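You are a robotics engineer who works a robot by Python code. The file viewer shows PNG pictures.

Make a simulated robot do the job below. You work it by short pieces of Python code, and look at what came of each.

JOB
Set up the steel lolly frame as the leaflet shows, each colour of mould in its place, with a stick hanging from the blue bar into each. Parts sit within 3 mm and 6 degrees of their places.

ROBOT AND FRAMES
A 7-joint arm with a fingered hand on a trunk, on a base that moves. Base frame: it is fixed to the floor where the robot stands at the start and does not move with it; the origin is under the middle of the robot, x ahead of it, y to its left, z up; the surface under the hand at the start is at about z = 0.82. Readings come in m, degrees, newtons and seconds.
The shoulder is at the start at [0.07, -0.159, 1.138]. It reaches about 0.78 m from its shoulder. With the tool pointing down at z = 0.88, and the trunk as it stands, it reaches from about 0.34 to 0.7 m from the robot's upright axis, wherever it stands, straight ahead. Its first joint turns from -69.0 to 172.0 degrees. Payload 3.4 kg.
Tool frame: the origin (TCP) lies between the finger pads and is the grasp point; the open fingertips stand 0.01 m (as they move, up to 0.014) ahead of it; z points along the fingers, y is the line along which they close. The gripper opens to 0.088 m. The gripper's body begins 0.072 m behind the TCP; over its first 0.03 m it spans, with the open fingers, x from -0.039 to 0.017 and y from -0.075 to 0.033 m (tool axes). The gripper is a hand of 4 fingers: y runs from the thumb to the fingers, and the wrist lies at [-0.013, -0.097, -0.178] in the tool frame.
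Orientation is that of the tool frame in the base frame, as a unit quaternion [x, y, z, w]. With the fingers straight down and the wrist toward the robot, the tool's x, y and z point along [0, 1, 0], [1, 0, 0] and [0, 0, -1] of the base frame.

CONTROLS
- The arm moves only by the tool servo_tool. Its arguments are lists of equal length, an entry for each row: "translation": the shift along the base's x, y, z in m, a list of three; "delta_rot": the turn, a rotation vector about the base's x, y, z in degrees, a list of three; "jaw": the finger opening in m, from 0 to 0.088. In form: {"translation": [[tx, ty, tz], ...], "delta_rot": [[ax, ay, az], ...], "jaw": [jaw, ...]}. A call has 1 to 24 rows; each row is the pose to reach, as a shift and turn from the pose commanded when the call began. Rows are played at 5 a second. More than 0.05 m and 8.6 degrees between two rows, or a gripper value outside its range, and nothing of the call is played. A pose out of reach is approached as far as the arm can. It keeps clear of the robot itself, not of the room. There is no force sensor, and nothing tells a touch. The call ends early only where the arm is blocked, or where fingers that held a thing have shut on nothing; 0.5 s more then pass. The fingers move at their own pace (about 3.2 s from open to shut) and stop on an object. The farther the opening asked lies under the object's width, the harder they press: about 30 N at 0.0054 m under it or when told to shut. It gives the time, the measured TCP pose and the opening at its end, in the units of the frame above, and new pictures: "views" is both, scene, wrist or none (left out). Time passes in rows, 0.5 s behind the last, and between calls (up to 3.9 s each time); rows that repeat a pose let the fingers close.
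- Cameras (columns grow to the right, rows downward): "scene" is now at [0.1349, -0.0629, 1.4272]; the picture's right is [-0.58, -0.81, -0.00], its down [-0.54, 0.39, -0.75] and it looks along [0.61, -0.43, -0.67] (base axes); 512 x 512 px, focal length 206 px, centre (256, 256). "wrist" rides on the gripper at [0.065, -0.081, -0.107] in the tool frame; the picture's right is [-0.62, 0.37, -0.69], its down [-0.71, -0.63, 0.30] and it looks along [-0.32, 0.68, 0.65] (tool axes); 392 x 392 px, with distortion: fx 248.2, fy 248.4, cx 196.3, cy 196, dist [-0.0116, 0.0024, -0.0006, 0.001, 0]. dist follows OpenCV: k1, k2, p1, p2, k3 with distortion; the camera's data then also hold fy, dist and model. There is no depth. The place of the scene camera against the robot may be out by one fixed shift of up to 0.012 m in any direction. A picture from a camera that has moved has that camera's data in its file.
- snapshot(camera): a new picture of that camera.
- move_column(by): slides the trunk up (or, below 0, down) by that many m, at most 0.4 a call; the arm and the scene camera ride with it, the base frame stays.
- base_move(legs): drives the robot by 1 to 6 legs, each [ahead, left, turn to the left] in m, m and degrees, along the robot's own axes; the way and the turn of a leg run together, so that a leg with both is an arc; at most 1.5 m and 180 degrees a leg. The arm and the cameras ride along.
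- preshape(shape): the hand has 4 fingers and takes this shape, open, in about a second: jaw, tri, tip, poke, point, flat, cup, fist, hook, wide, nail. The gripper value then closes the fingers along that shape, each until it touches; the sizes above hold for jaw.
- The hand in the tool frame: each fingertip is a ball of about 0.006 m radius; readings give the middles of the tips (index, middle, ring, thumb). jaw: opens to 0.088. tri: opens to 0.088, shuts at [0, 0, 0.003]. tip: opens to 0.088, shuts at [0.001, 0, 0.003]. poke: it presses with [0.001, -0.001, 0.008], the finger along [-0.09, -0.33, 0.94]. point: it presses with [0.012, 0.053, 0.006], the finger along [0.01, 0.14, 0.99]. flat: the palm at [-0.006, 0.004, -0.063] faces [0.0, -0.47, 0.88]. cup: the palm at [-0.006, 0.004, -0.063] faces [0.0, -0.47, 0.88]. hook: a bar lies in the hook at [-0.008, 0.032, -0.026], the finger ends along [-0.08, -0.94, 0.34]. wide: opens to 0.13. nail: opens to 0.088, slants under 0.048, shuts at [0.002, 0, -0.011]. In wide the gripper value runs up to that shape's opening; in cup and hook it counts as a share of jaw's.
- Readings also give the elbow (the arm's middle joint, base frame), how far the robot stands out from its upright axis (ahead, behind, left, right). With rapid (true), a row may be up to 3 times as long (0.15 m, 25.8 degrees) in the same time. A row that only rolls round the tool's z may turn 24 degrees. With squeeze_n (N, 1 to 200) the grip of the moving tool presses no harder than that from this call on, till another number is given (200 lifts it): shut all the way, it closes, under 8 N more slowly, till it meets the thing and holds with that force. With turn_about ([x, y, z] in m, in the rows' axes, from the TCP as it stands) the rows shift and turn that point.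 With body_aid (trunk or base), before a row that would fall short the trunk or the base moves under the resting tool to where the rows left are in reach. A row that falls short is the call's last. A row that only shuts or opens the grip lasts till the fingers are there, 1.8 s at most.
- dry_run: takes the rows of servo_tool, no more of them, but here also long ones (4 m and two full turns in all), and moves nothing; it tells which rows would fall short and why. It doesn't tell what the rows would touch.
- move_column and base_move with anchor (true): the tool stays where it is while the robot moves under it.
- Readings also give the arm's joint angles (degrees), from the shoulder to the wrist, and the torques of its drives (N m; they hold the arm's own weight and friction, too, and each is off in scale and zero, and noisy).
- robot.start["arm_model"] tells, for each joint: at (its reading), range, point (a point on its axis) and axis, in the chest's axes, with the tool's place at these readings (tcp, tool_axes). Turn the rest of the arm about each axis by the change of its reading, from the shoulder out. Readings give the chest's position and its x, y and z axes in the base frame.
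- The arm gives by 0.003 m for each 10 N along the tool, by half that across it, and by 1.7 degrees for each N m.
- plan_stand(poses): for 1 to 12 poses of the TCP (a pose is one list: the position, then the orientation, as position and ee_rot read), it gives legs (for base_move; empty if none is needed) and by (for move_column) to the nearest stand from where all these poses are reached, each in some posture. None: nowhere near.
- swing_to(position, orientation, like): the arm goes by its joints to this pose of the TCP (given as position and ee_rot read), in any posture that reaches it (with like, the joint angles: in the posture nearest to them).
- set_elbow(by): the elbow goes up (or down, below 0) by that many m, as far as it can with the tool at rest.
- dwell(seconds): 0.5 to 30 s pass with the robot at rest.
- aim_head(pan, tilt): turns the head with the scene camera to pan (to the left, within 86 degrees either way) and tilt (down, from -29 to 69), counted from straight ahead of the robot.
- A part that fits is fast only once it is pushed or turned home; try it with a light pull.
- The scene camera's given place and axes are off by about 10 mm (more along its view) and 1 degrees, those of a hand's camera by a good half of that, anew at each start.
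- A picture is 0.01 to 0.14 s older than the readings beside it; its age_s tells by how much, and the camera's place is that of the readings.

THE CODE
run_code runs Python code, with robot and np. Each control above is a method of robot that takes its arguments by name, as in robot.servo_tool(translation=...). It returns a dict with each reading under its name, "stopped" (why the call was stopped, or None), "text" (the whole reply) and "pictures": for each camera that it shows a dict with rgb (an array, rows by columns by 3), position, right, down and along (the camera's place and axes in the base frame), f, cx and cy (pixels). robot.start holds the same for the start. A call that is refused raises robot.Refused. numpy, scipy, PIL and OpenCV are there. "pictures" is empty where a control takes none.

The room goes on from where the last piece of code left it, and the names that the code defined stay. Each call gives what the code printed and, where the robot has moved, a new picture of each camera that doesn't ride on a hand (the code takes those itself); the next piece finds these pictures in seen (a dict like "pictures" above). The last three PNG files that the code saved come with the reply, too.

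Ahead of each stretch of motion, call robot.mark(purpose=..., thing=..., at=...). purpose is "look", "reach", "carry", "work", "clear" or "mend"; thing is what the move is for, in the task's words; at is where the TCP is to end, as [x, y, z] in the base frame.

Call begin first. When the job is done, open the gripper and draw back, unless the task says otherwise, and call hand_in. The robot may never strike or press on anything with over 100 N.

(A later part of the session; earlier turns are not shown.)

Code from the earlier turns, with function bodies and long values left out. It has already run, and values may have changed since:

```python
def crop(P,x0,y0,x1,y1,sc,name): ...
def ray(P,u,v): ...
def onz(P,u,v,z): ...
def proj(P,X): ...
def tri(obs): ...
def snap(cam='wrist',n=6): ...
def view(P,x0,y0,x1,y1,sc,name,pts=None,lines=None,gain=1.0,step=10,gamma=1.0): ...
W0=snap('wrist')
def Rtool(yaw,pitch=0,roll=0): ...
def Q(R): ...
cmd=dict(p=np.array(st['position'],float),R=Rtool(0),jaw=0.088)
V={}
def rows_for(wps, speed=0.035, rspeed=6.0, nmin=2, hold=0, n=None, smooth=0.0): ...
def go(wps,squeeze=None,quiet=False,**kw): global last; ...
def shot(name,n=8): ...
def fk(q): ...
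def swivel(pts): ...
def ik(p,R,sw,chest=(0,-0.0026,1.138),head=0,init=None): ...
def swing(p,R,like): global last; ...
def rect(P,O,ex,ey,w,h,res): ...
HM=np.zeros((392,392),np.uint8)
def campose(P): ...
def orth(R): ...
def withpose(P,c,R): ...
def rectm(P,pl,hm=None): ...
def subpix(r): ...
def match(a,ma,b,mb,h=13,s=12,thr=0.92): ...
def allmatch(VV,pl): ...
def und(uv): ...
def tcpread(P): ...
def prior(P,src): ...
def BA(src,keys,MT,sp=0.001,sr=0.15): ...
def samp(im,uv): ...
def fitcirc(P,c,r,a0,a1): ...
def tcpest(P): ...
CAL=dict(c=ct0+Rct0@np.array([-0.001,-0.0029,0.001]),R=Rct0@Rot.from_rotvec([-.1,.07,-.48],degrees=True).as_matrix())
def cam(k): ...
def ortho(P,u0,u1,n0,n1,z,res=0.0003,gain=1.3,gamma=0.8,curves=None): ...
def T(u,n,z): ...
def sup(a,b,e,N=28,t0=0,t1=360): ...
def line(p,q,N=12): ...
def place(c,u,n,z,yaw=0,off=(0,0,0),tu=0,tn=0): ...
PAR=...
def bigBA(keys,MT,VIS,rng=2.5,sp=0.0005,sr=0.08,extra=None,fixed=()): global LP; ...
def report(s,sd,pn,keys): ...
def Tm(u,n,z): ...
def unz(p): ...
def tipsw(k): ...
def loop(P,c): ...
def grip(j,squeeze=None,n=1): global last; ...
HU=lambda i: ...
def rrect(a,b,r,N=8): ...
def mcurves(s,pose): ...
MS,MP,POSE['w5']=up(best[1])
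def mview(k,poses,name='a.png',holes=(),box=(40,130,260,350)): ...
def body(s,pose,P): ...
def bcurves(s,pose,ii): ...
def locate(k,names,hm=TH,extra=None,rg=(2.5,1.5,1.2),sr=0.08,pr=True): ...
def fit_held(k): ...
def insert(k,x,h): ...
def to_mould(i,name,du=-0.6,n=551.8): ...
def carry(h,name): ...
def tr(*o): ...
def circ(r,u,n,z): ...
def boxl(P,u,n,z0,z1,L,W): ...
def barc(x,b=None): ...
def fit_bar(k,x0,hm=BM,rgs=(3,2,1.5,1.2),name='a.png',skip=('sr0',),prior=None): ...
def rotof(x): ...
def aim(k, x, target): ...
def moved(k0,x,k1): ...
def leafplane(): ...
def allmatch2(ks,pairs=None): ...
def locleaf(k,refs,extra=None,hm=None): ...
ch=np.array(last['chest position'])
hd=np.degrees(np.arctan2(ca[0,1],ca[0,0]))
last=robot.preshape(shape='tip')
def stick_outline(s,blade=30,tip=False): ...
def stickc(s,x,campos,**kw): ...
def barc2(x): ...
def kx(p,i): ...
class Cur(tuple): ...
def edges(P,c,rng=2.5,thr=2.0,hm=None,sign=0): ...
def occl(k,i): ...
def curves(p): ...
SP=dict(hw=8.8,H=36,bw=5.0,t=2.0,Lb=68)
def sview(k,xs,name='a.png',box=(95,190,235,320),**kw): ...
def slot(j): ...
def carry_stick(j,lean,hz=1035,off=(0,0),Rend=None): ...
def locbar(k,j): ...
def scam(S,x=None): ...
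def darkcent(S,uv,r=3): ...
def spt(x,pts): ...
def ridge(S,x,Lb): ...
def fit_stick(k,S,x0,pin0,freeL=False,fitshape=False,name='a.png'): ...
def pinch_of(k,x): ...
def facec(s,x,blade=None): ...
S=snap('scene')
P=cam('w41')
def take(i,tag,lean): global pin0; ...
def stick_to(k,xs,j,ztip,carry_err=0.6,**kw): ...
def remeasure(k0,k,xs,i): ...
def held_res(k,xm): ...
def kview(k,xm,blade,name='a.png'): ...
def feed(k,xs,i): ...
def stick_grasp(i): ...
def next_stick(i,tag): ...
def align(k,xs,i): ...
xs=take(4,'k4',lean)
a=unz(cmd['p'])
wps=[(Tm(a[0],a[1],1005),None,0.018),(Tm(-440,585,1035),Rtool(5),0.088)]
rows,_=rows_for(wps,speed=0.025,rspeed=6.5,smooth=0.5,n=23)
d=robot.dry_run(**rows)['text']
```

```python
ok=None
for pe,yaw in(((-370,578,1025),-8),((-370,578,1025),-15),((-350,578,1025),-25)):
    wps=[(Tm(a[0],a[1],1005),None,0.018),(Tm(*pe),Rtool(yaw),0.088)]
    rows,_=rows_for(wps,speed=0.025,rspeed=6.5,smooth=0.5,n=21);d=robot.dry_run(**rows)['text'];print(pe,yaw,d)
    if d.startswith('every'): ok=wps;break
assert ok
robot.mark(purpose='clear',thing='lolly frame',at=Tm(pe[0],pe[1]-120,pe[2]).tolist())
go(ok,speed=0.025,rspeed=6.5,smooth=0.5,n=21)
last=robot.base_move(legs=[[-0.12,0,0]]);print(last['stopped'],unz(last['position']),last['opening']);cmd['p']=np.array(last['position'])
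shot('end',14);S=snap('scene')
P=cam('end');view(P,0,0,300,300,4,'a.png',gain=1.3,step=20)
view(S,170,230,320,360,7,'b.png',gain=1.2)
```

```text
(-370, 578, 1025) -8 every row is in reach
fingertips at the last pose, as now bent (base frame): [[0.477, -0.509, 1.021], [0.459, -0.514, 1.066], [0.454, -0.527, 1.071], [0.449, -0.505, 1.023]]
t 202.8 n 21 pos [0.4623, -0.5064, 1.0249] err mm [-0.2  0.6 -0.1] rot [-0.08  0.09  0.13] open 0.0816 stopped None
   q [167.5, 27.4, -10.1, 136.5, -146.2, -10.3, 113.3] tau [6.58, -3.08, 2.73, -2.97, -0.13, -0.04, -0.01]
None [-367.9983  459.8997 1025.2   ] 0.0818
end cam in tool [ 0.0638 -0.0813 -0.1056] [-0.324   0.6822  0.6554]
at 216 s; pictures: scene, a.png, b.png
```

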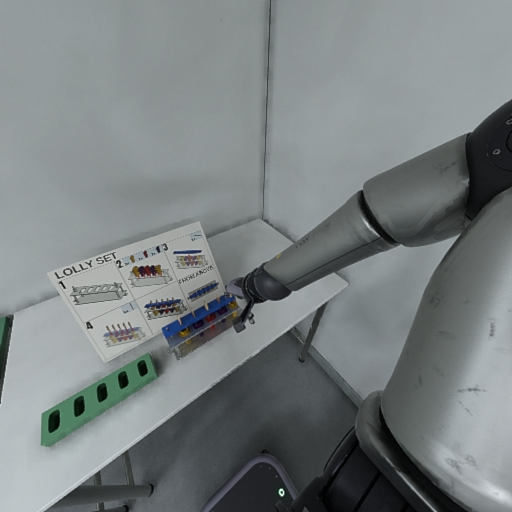

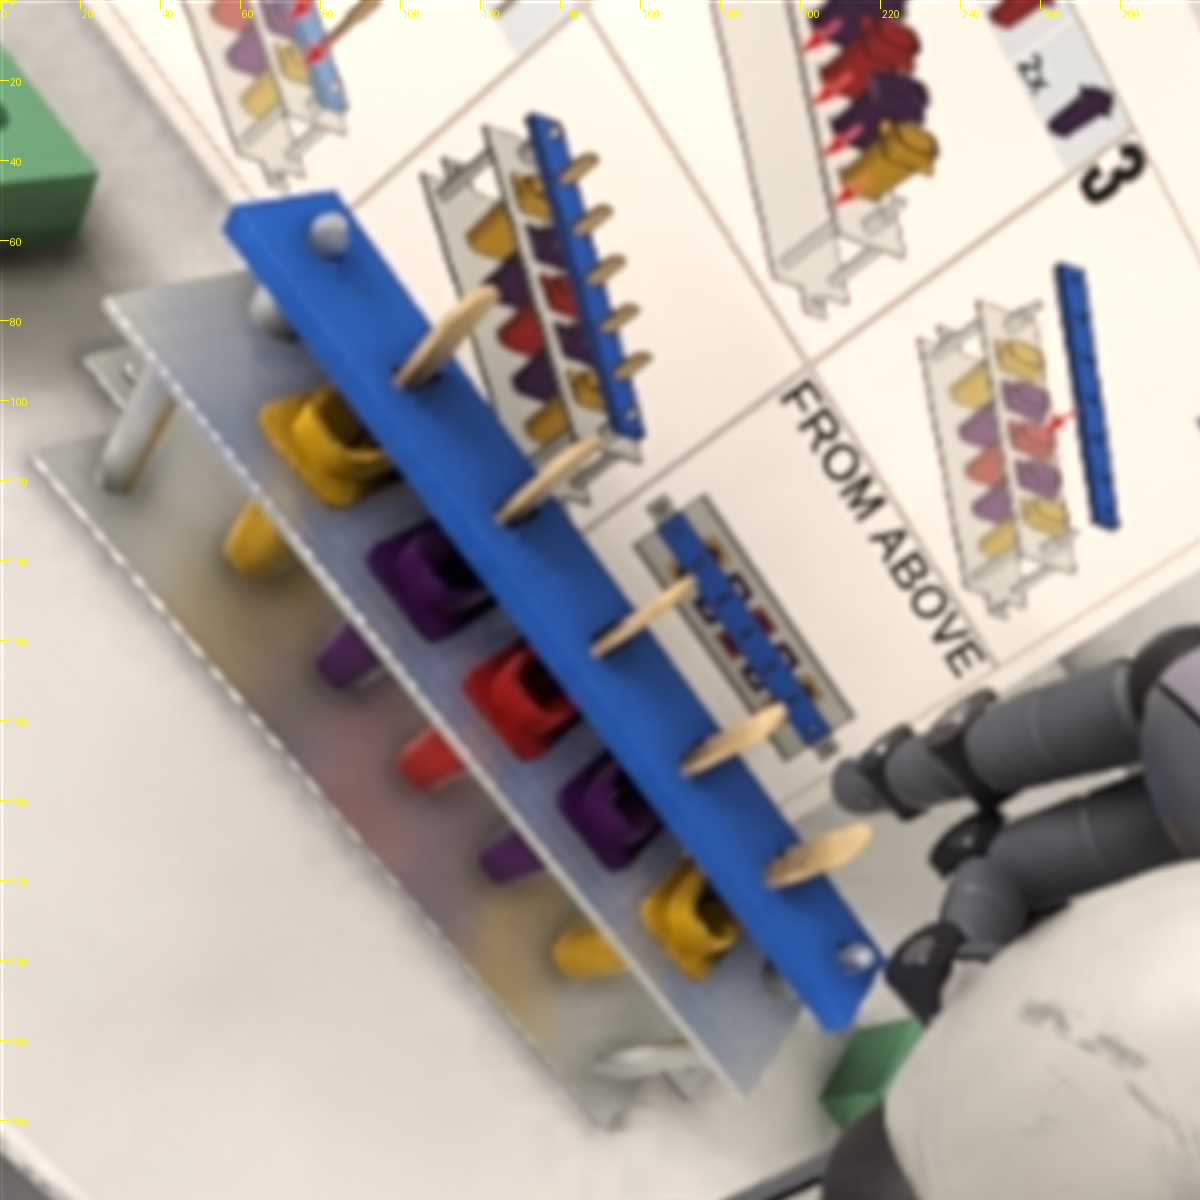

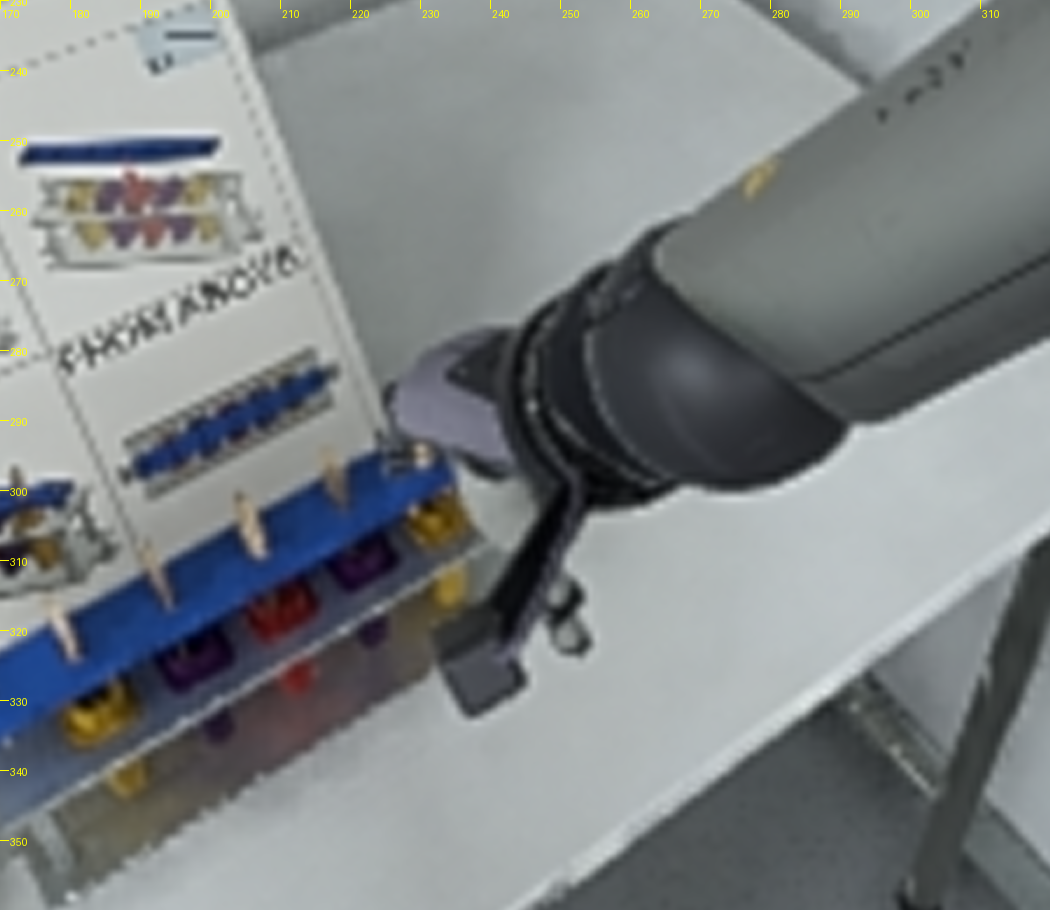

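```python
V['end']['hm']=HM;locleaf('end',['w2','w0','w16']);P=cam('end')
L=[]
for i in range(5):
    ps=[HU(i),PAR['fn'],PAR['fz']+13,0,0,0];mc=mcurves(MS,ps)
    L+=[proj(P,mc['fn'][0]),proj(P,mc['inn'][0][26:46]),proj(P,place(sup(8.5,20,4,12,200,340),*ps[:3],0,(0,0,-78))[0])]
    L.append(proj(P,stickc(SP,np.array([HU(i),PAR['fn'],PAR['fz']+30,0,0,0]),P['position'],blade=4.1)[0][4:-8]))
bc=barc([PAR['fu'],PAR['fn'],PAR['fz']+30,0,0,0]);L+=[proj(P,bc[n][0]) for n in('far','near','le','re')]
view(P,45,35,235,275,5,'a.png',gain=1.35,lines=L)
```

```text
locleaf end 335 tcp [-368.61  459.59 1024.97] vs cmd [-0.61 -0.31 -0.23] cost 20.7
at 216 s; pictures: a.png
```

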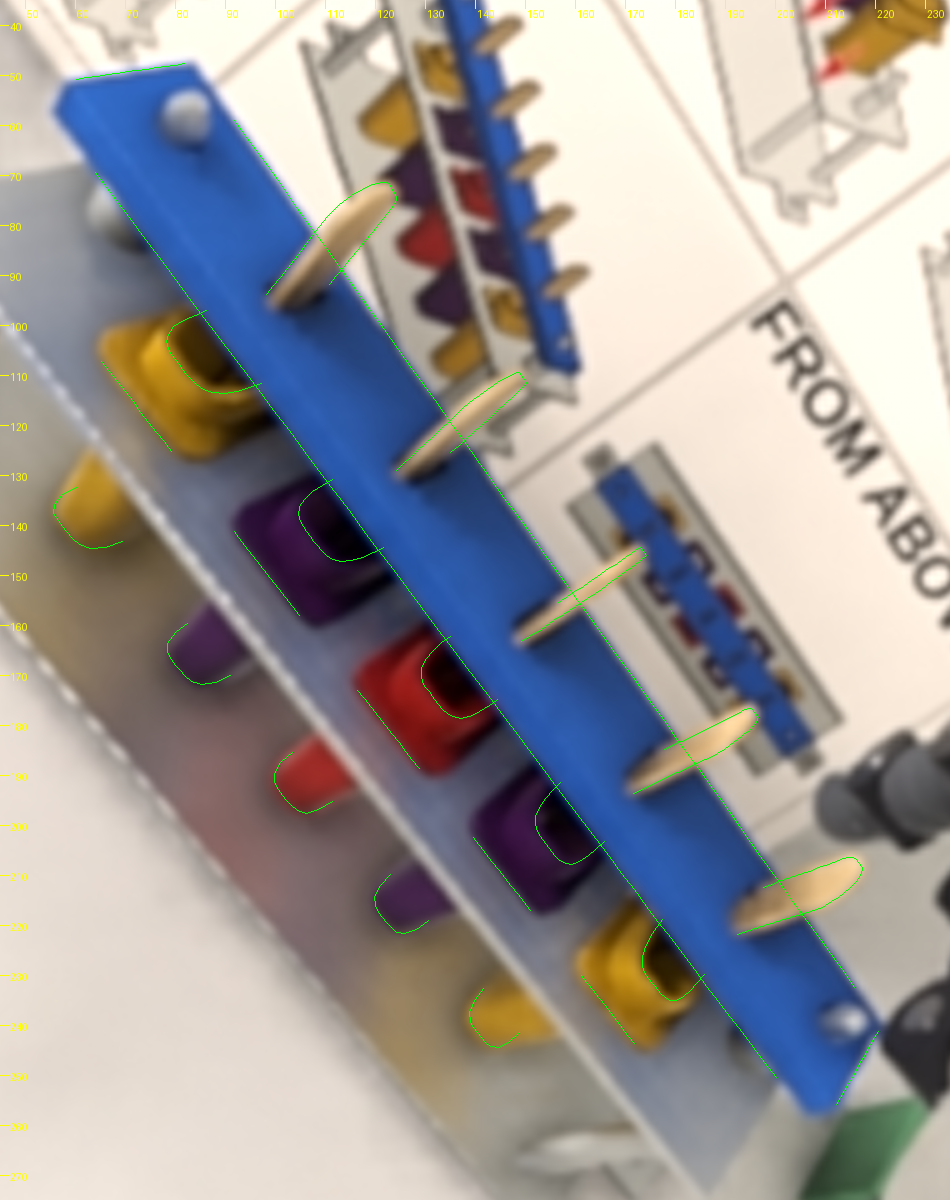

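Request:
hand_in()

```text
Handed in.
```

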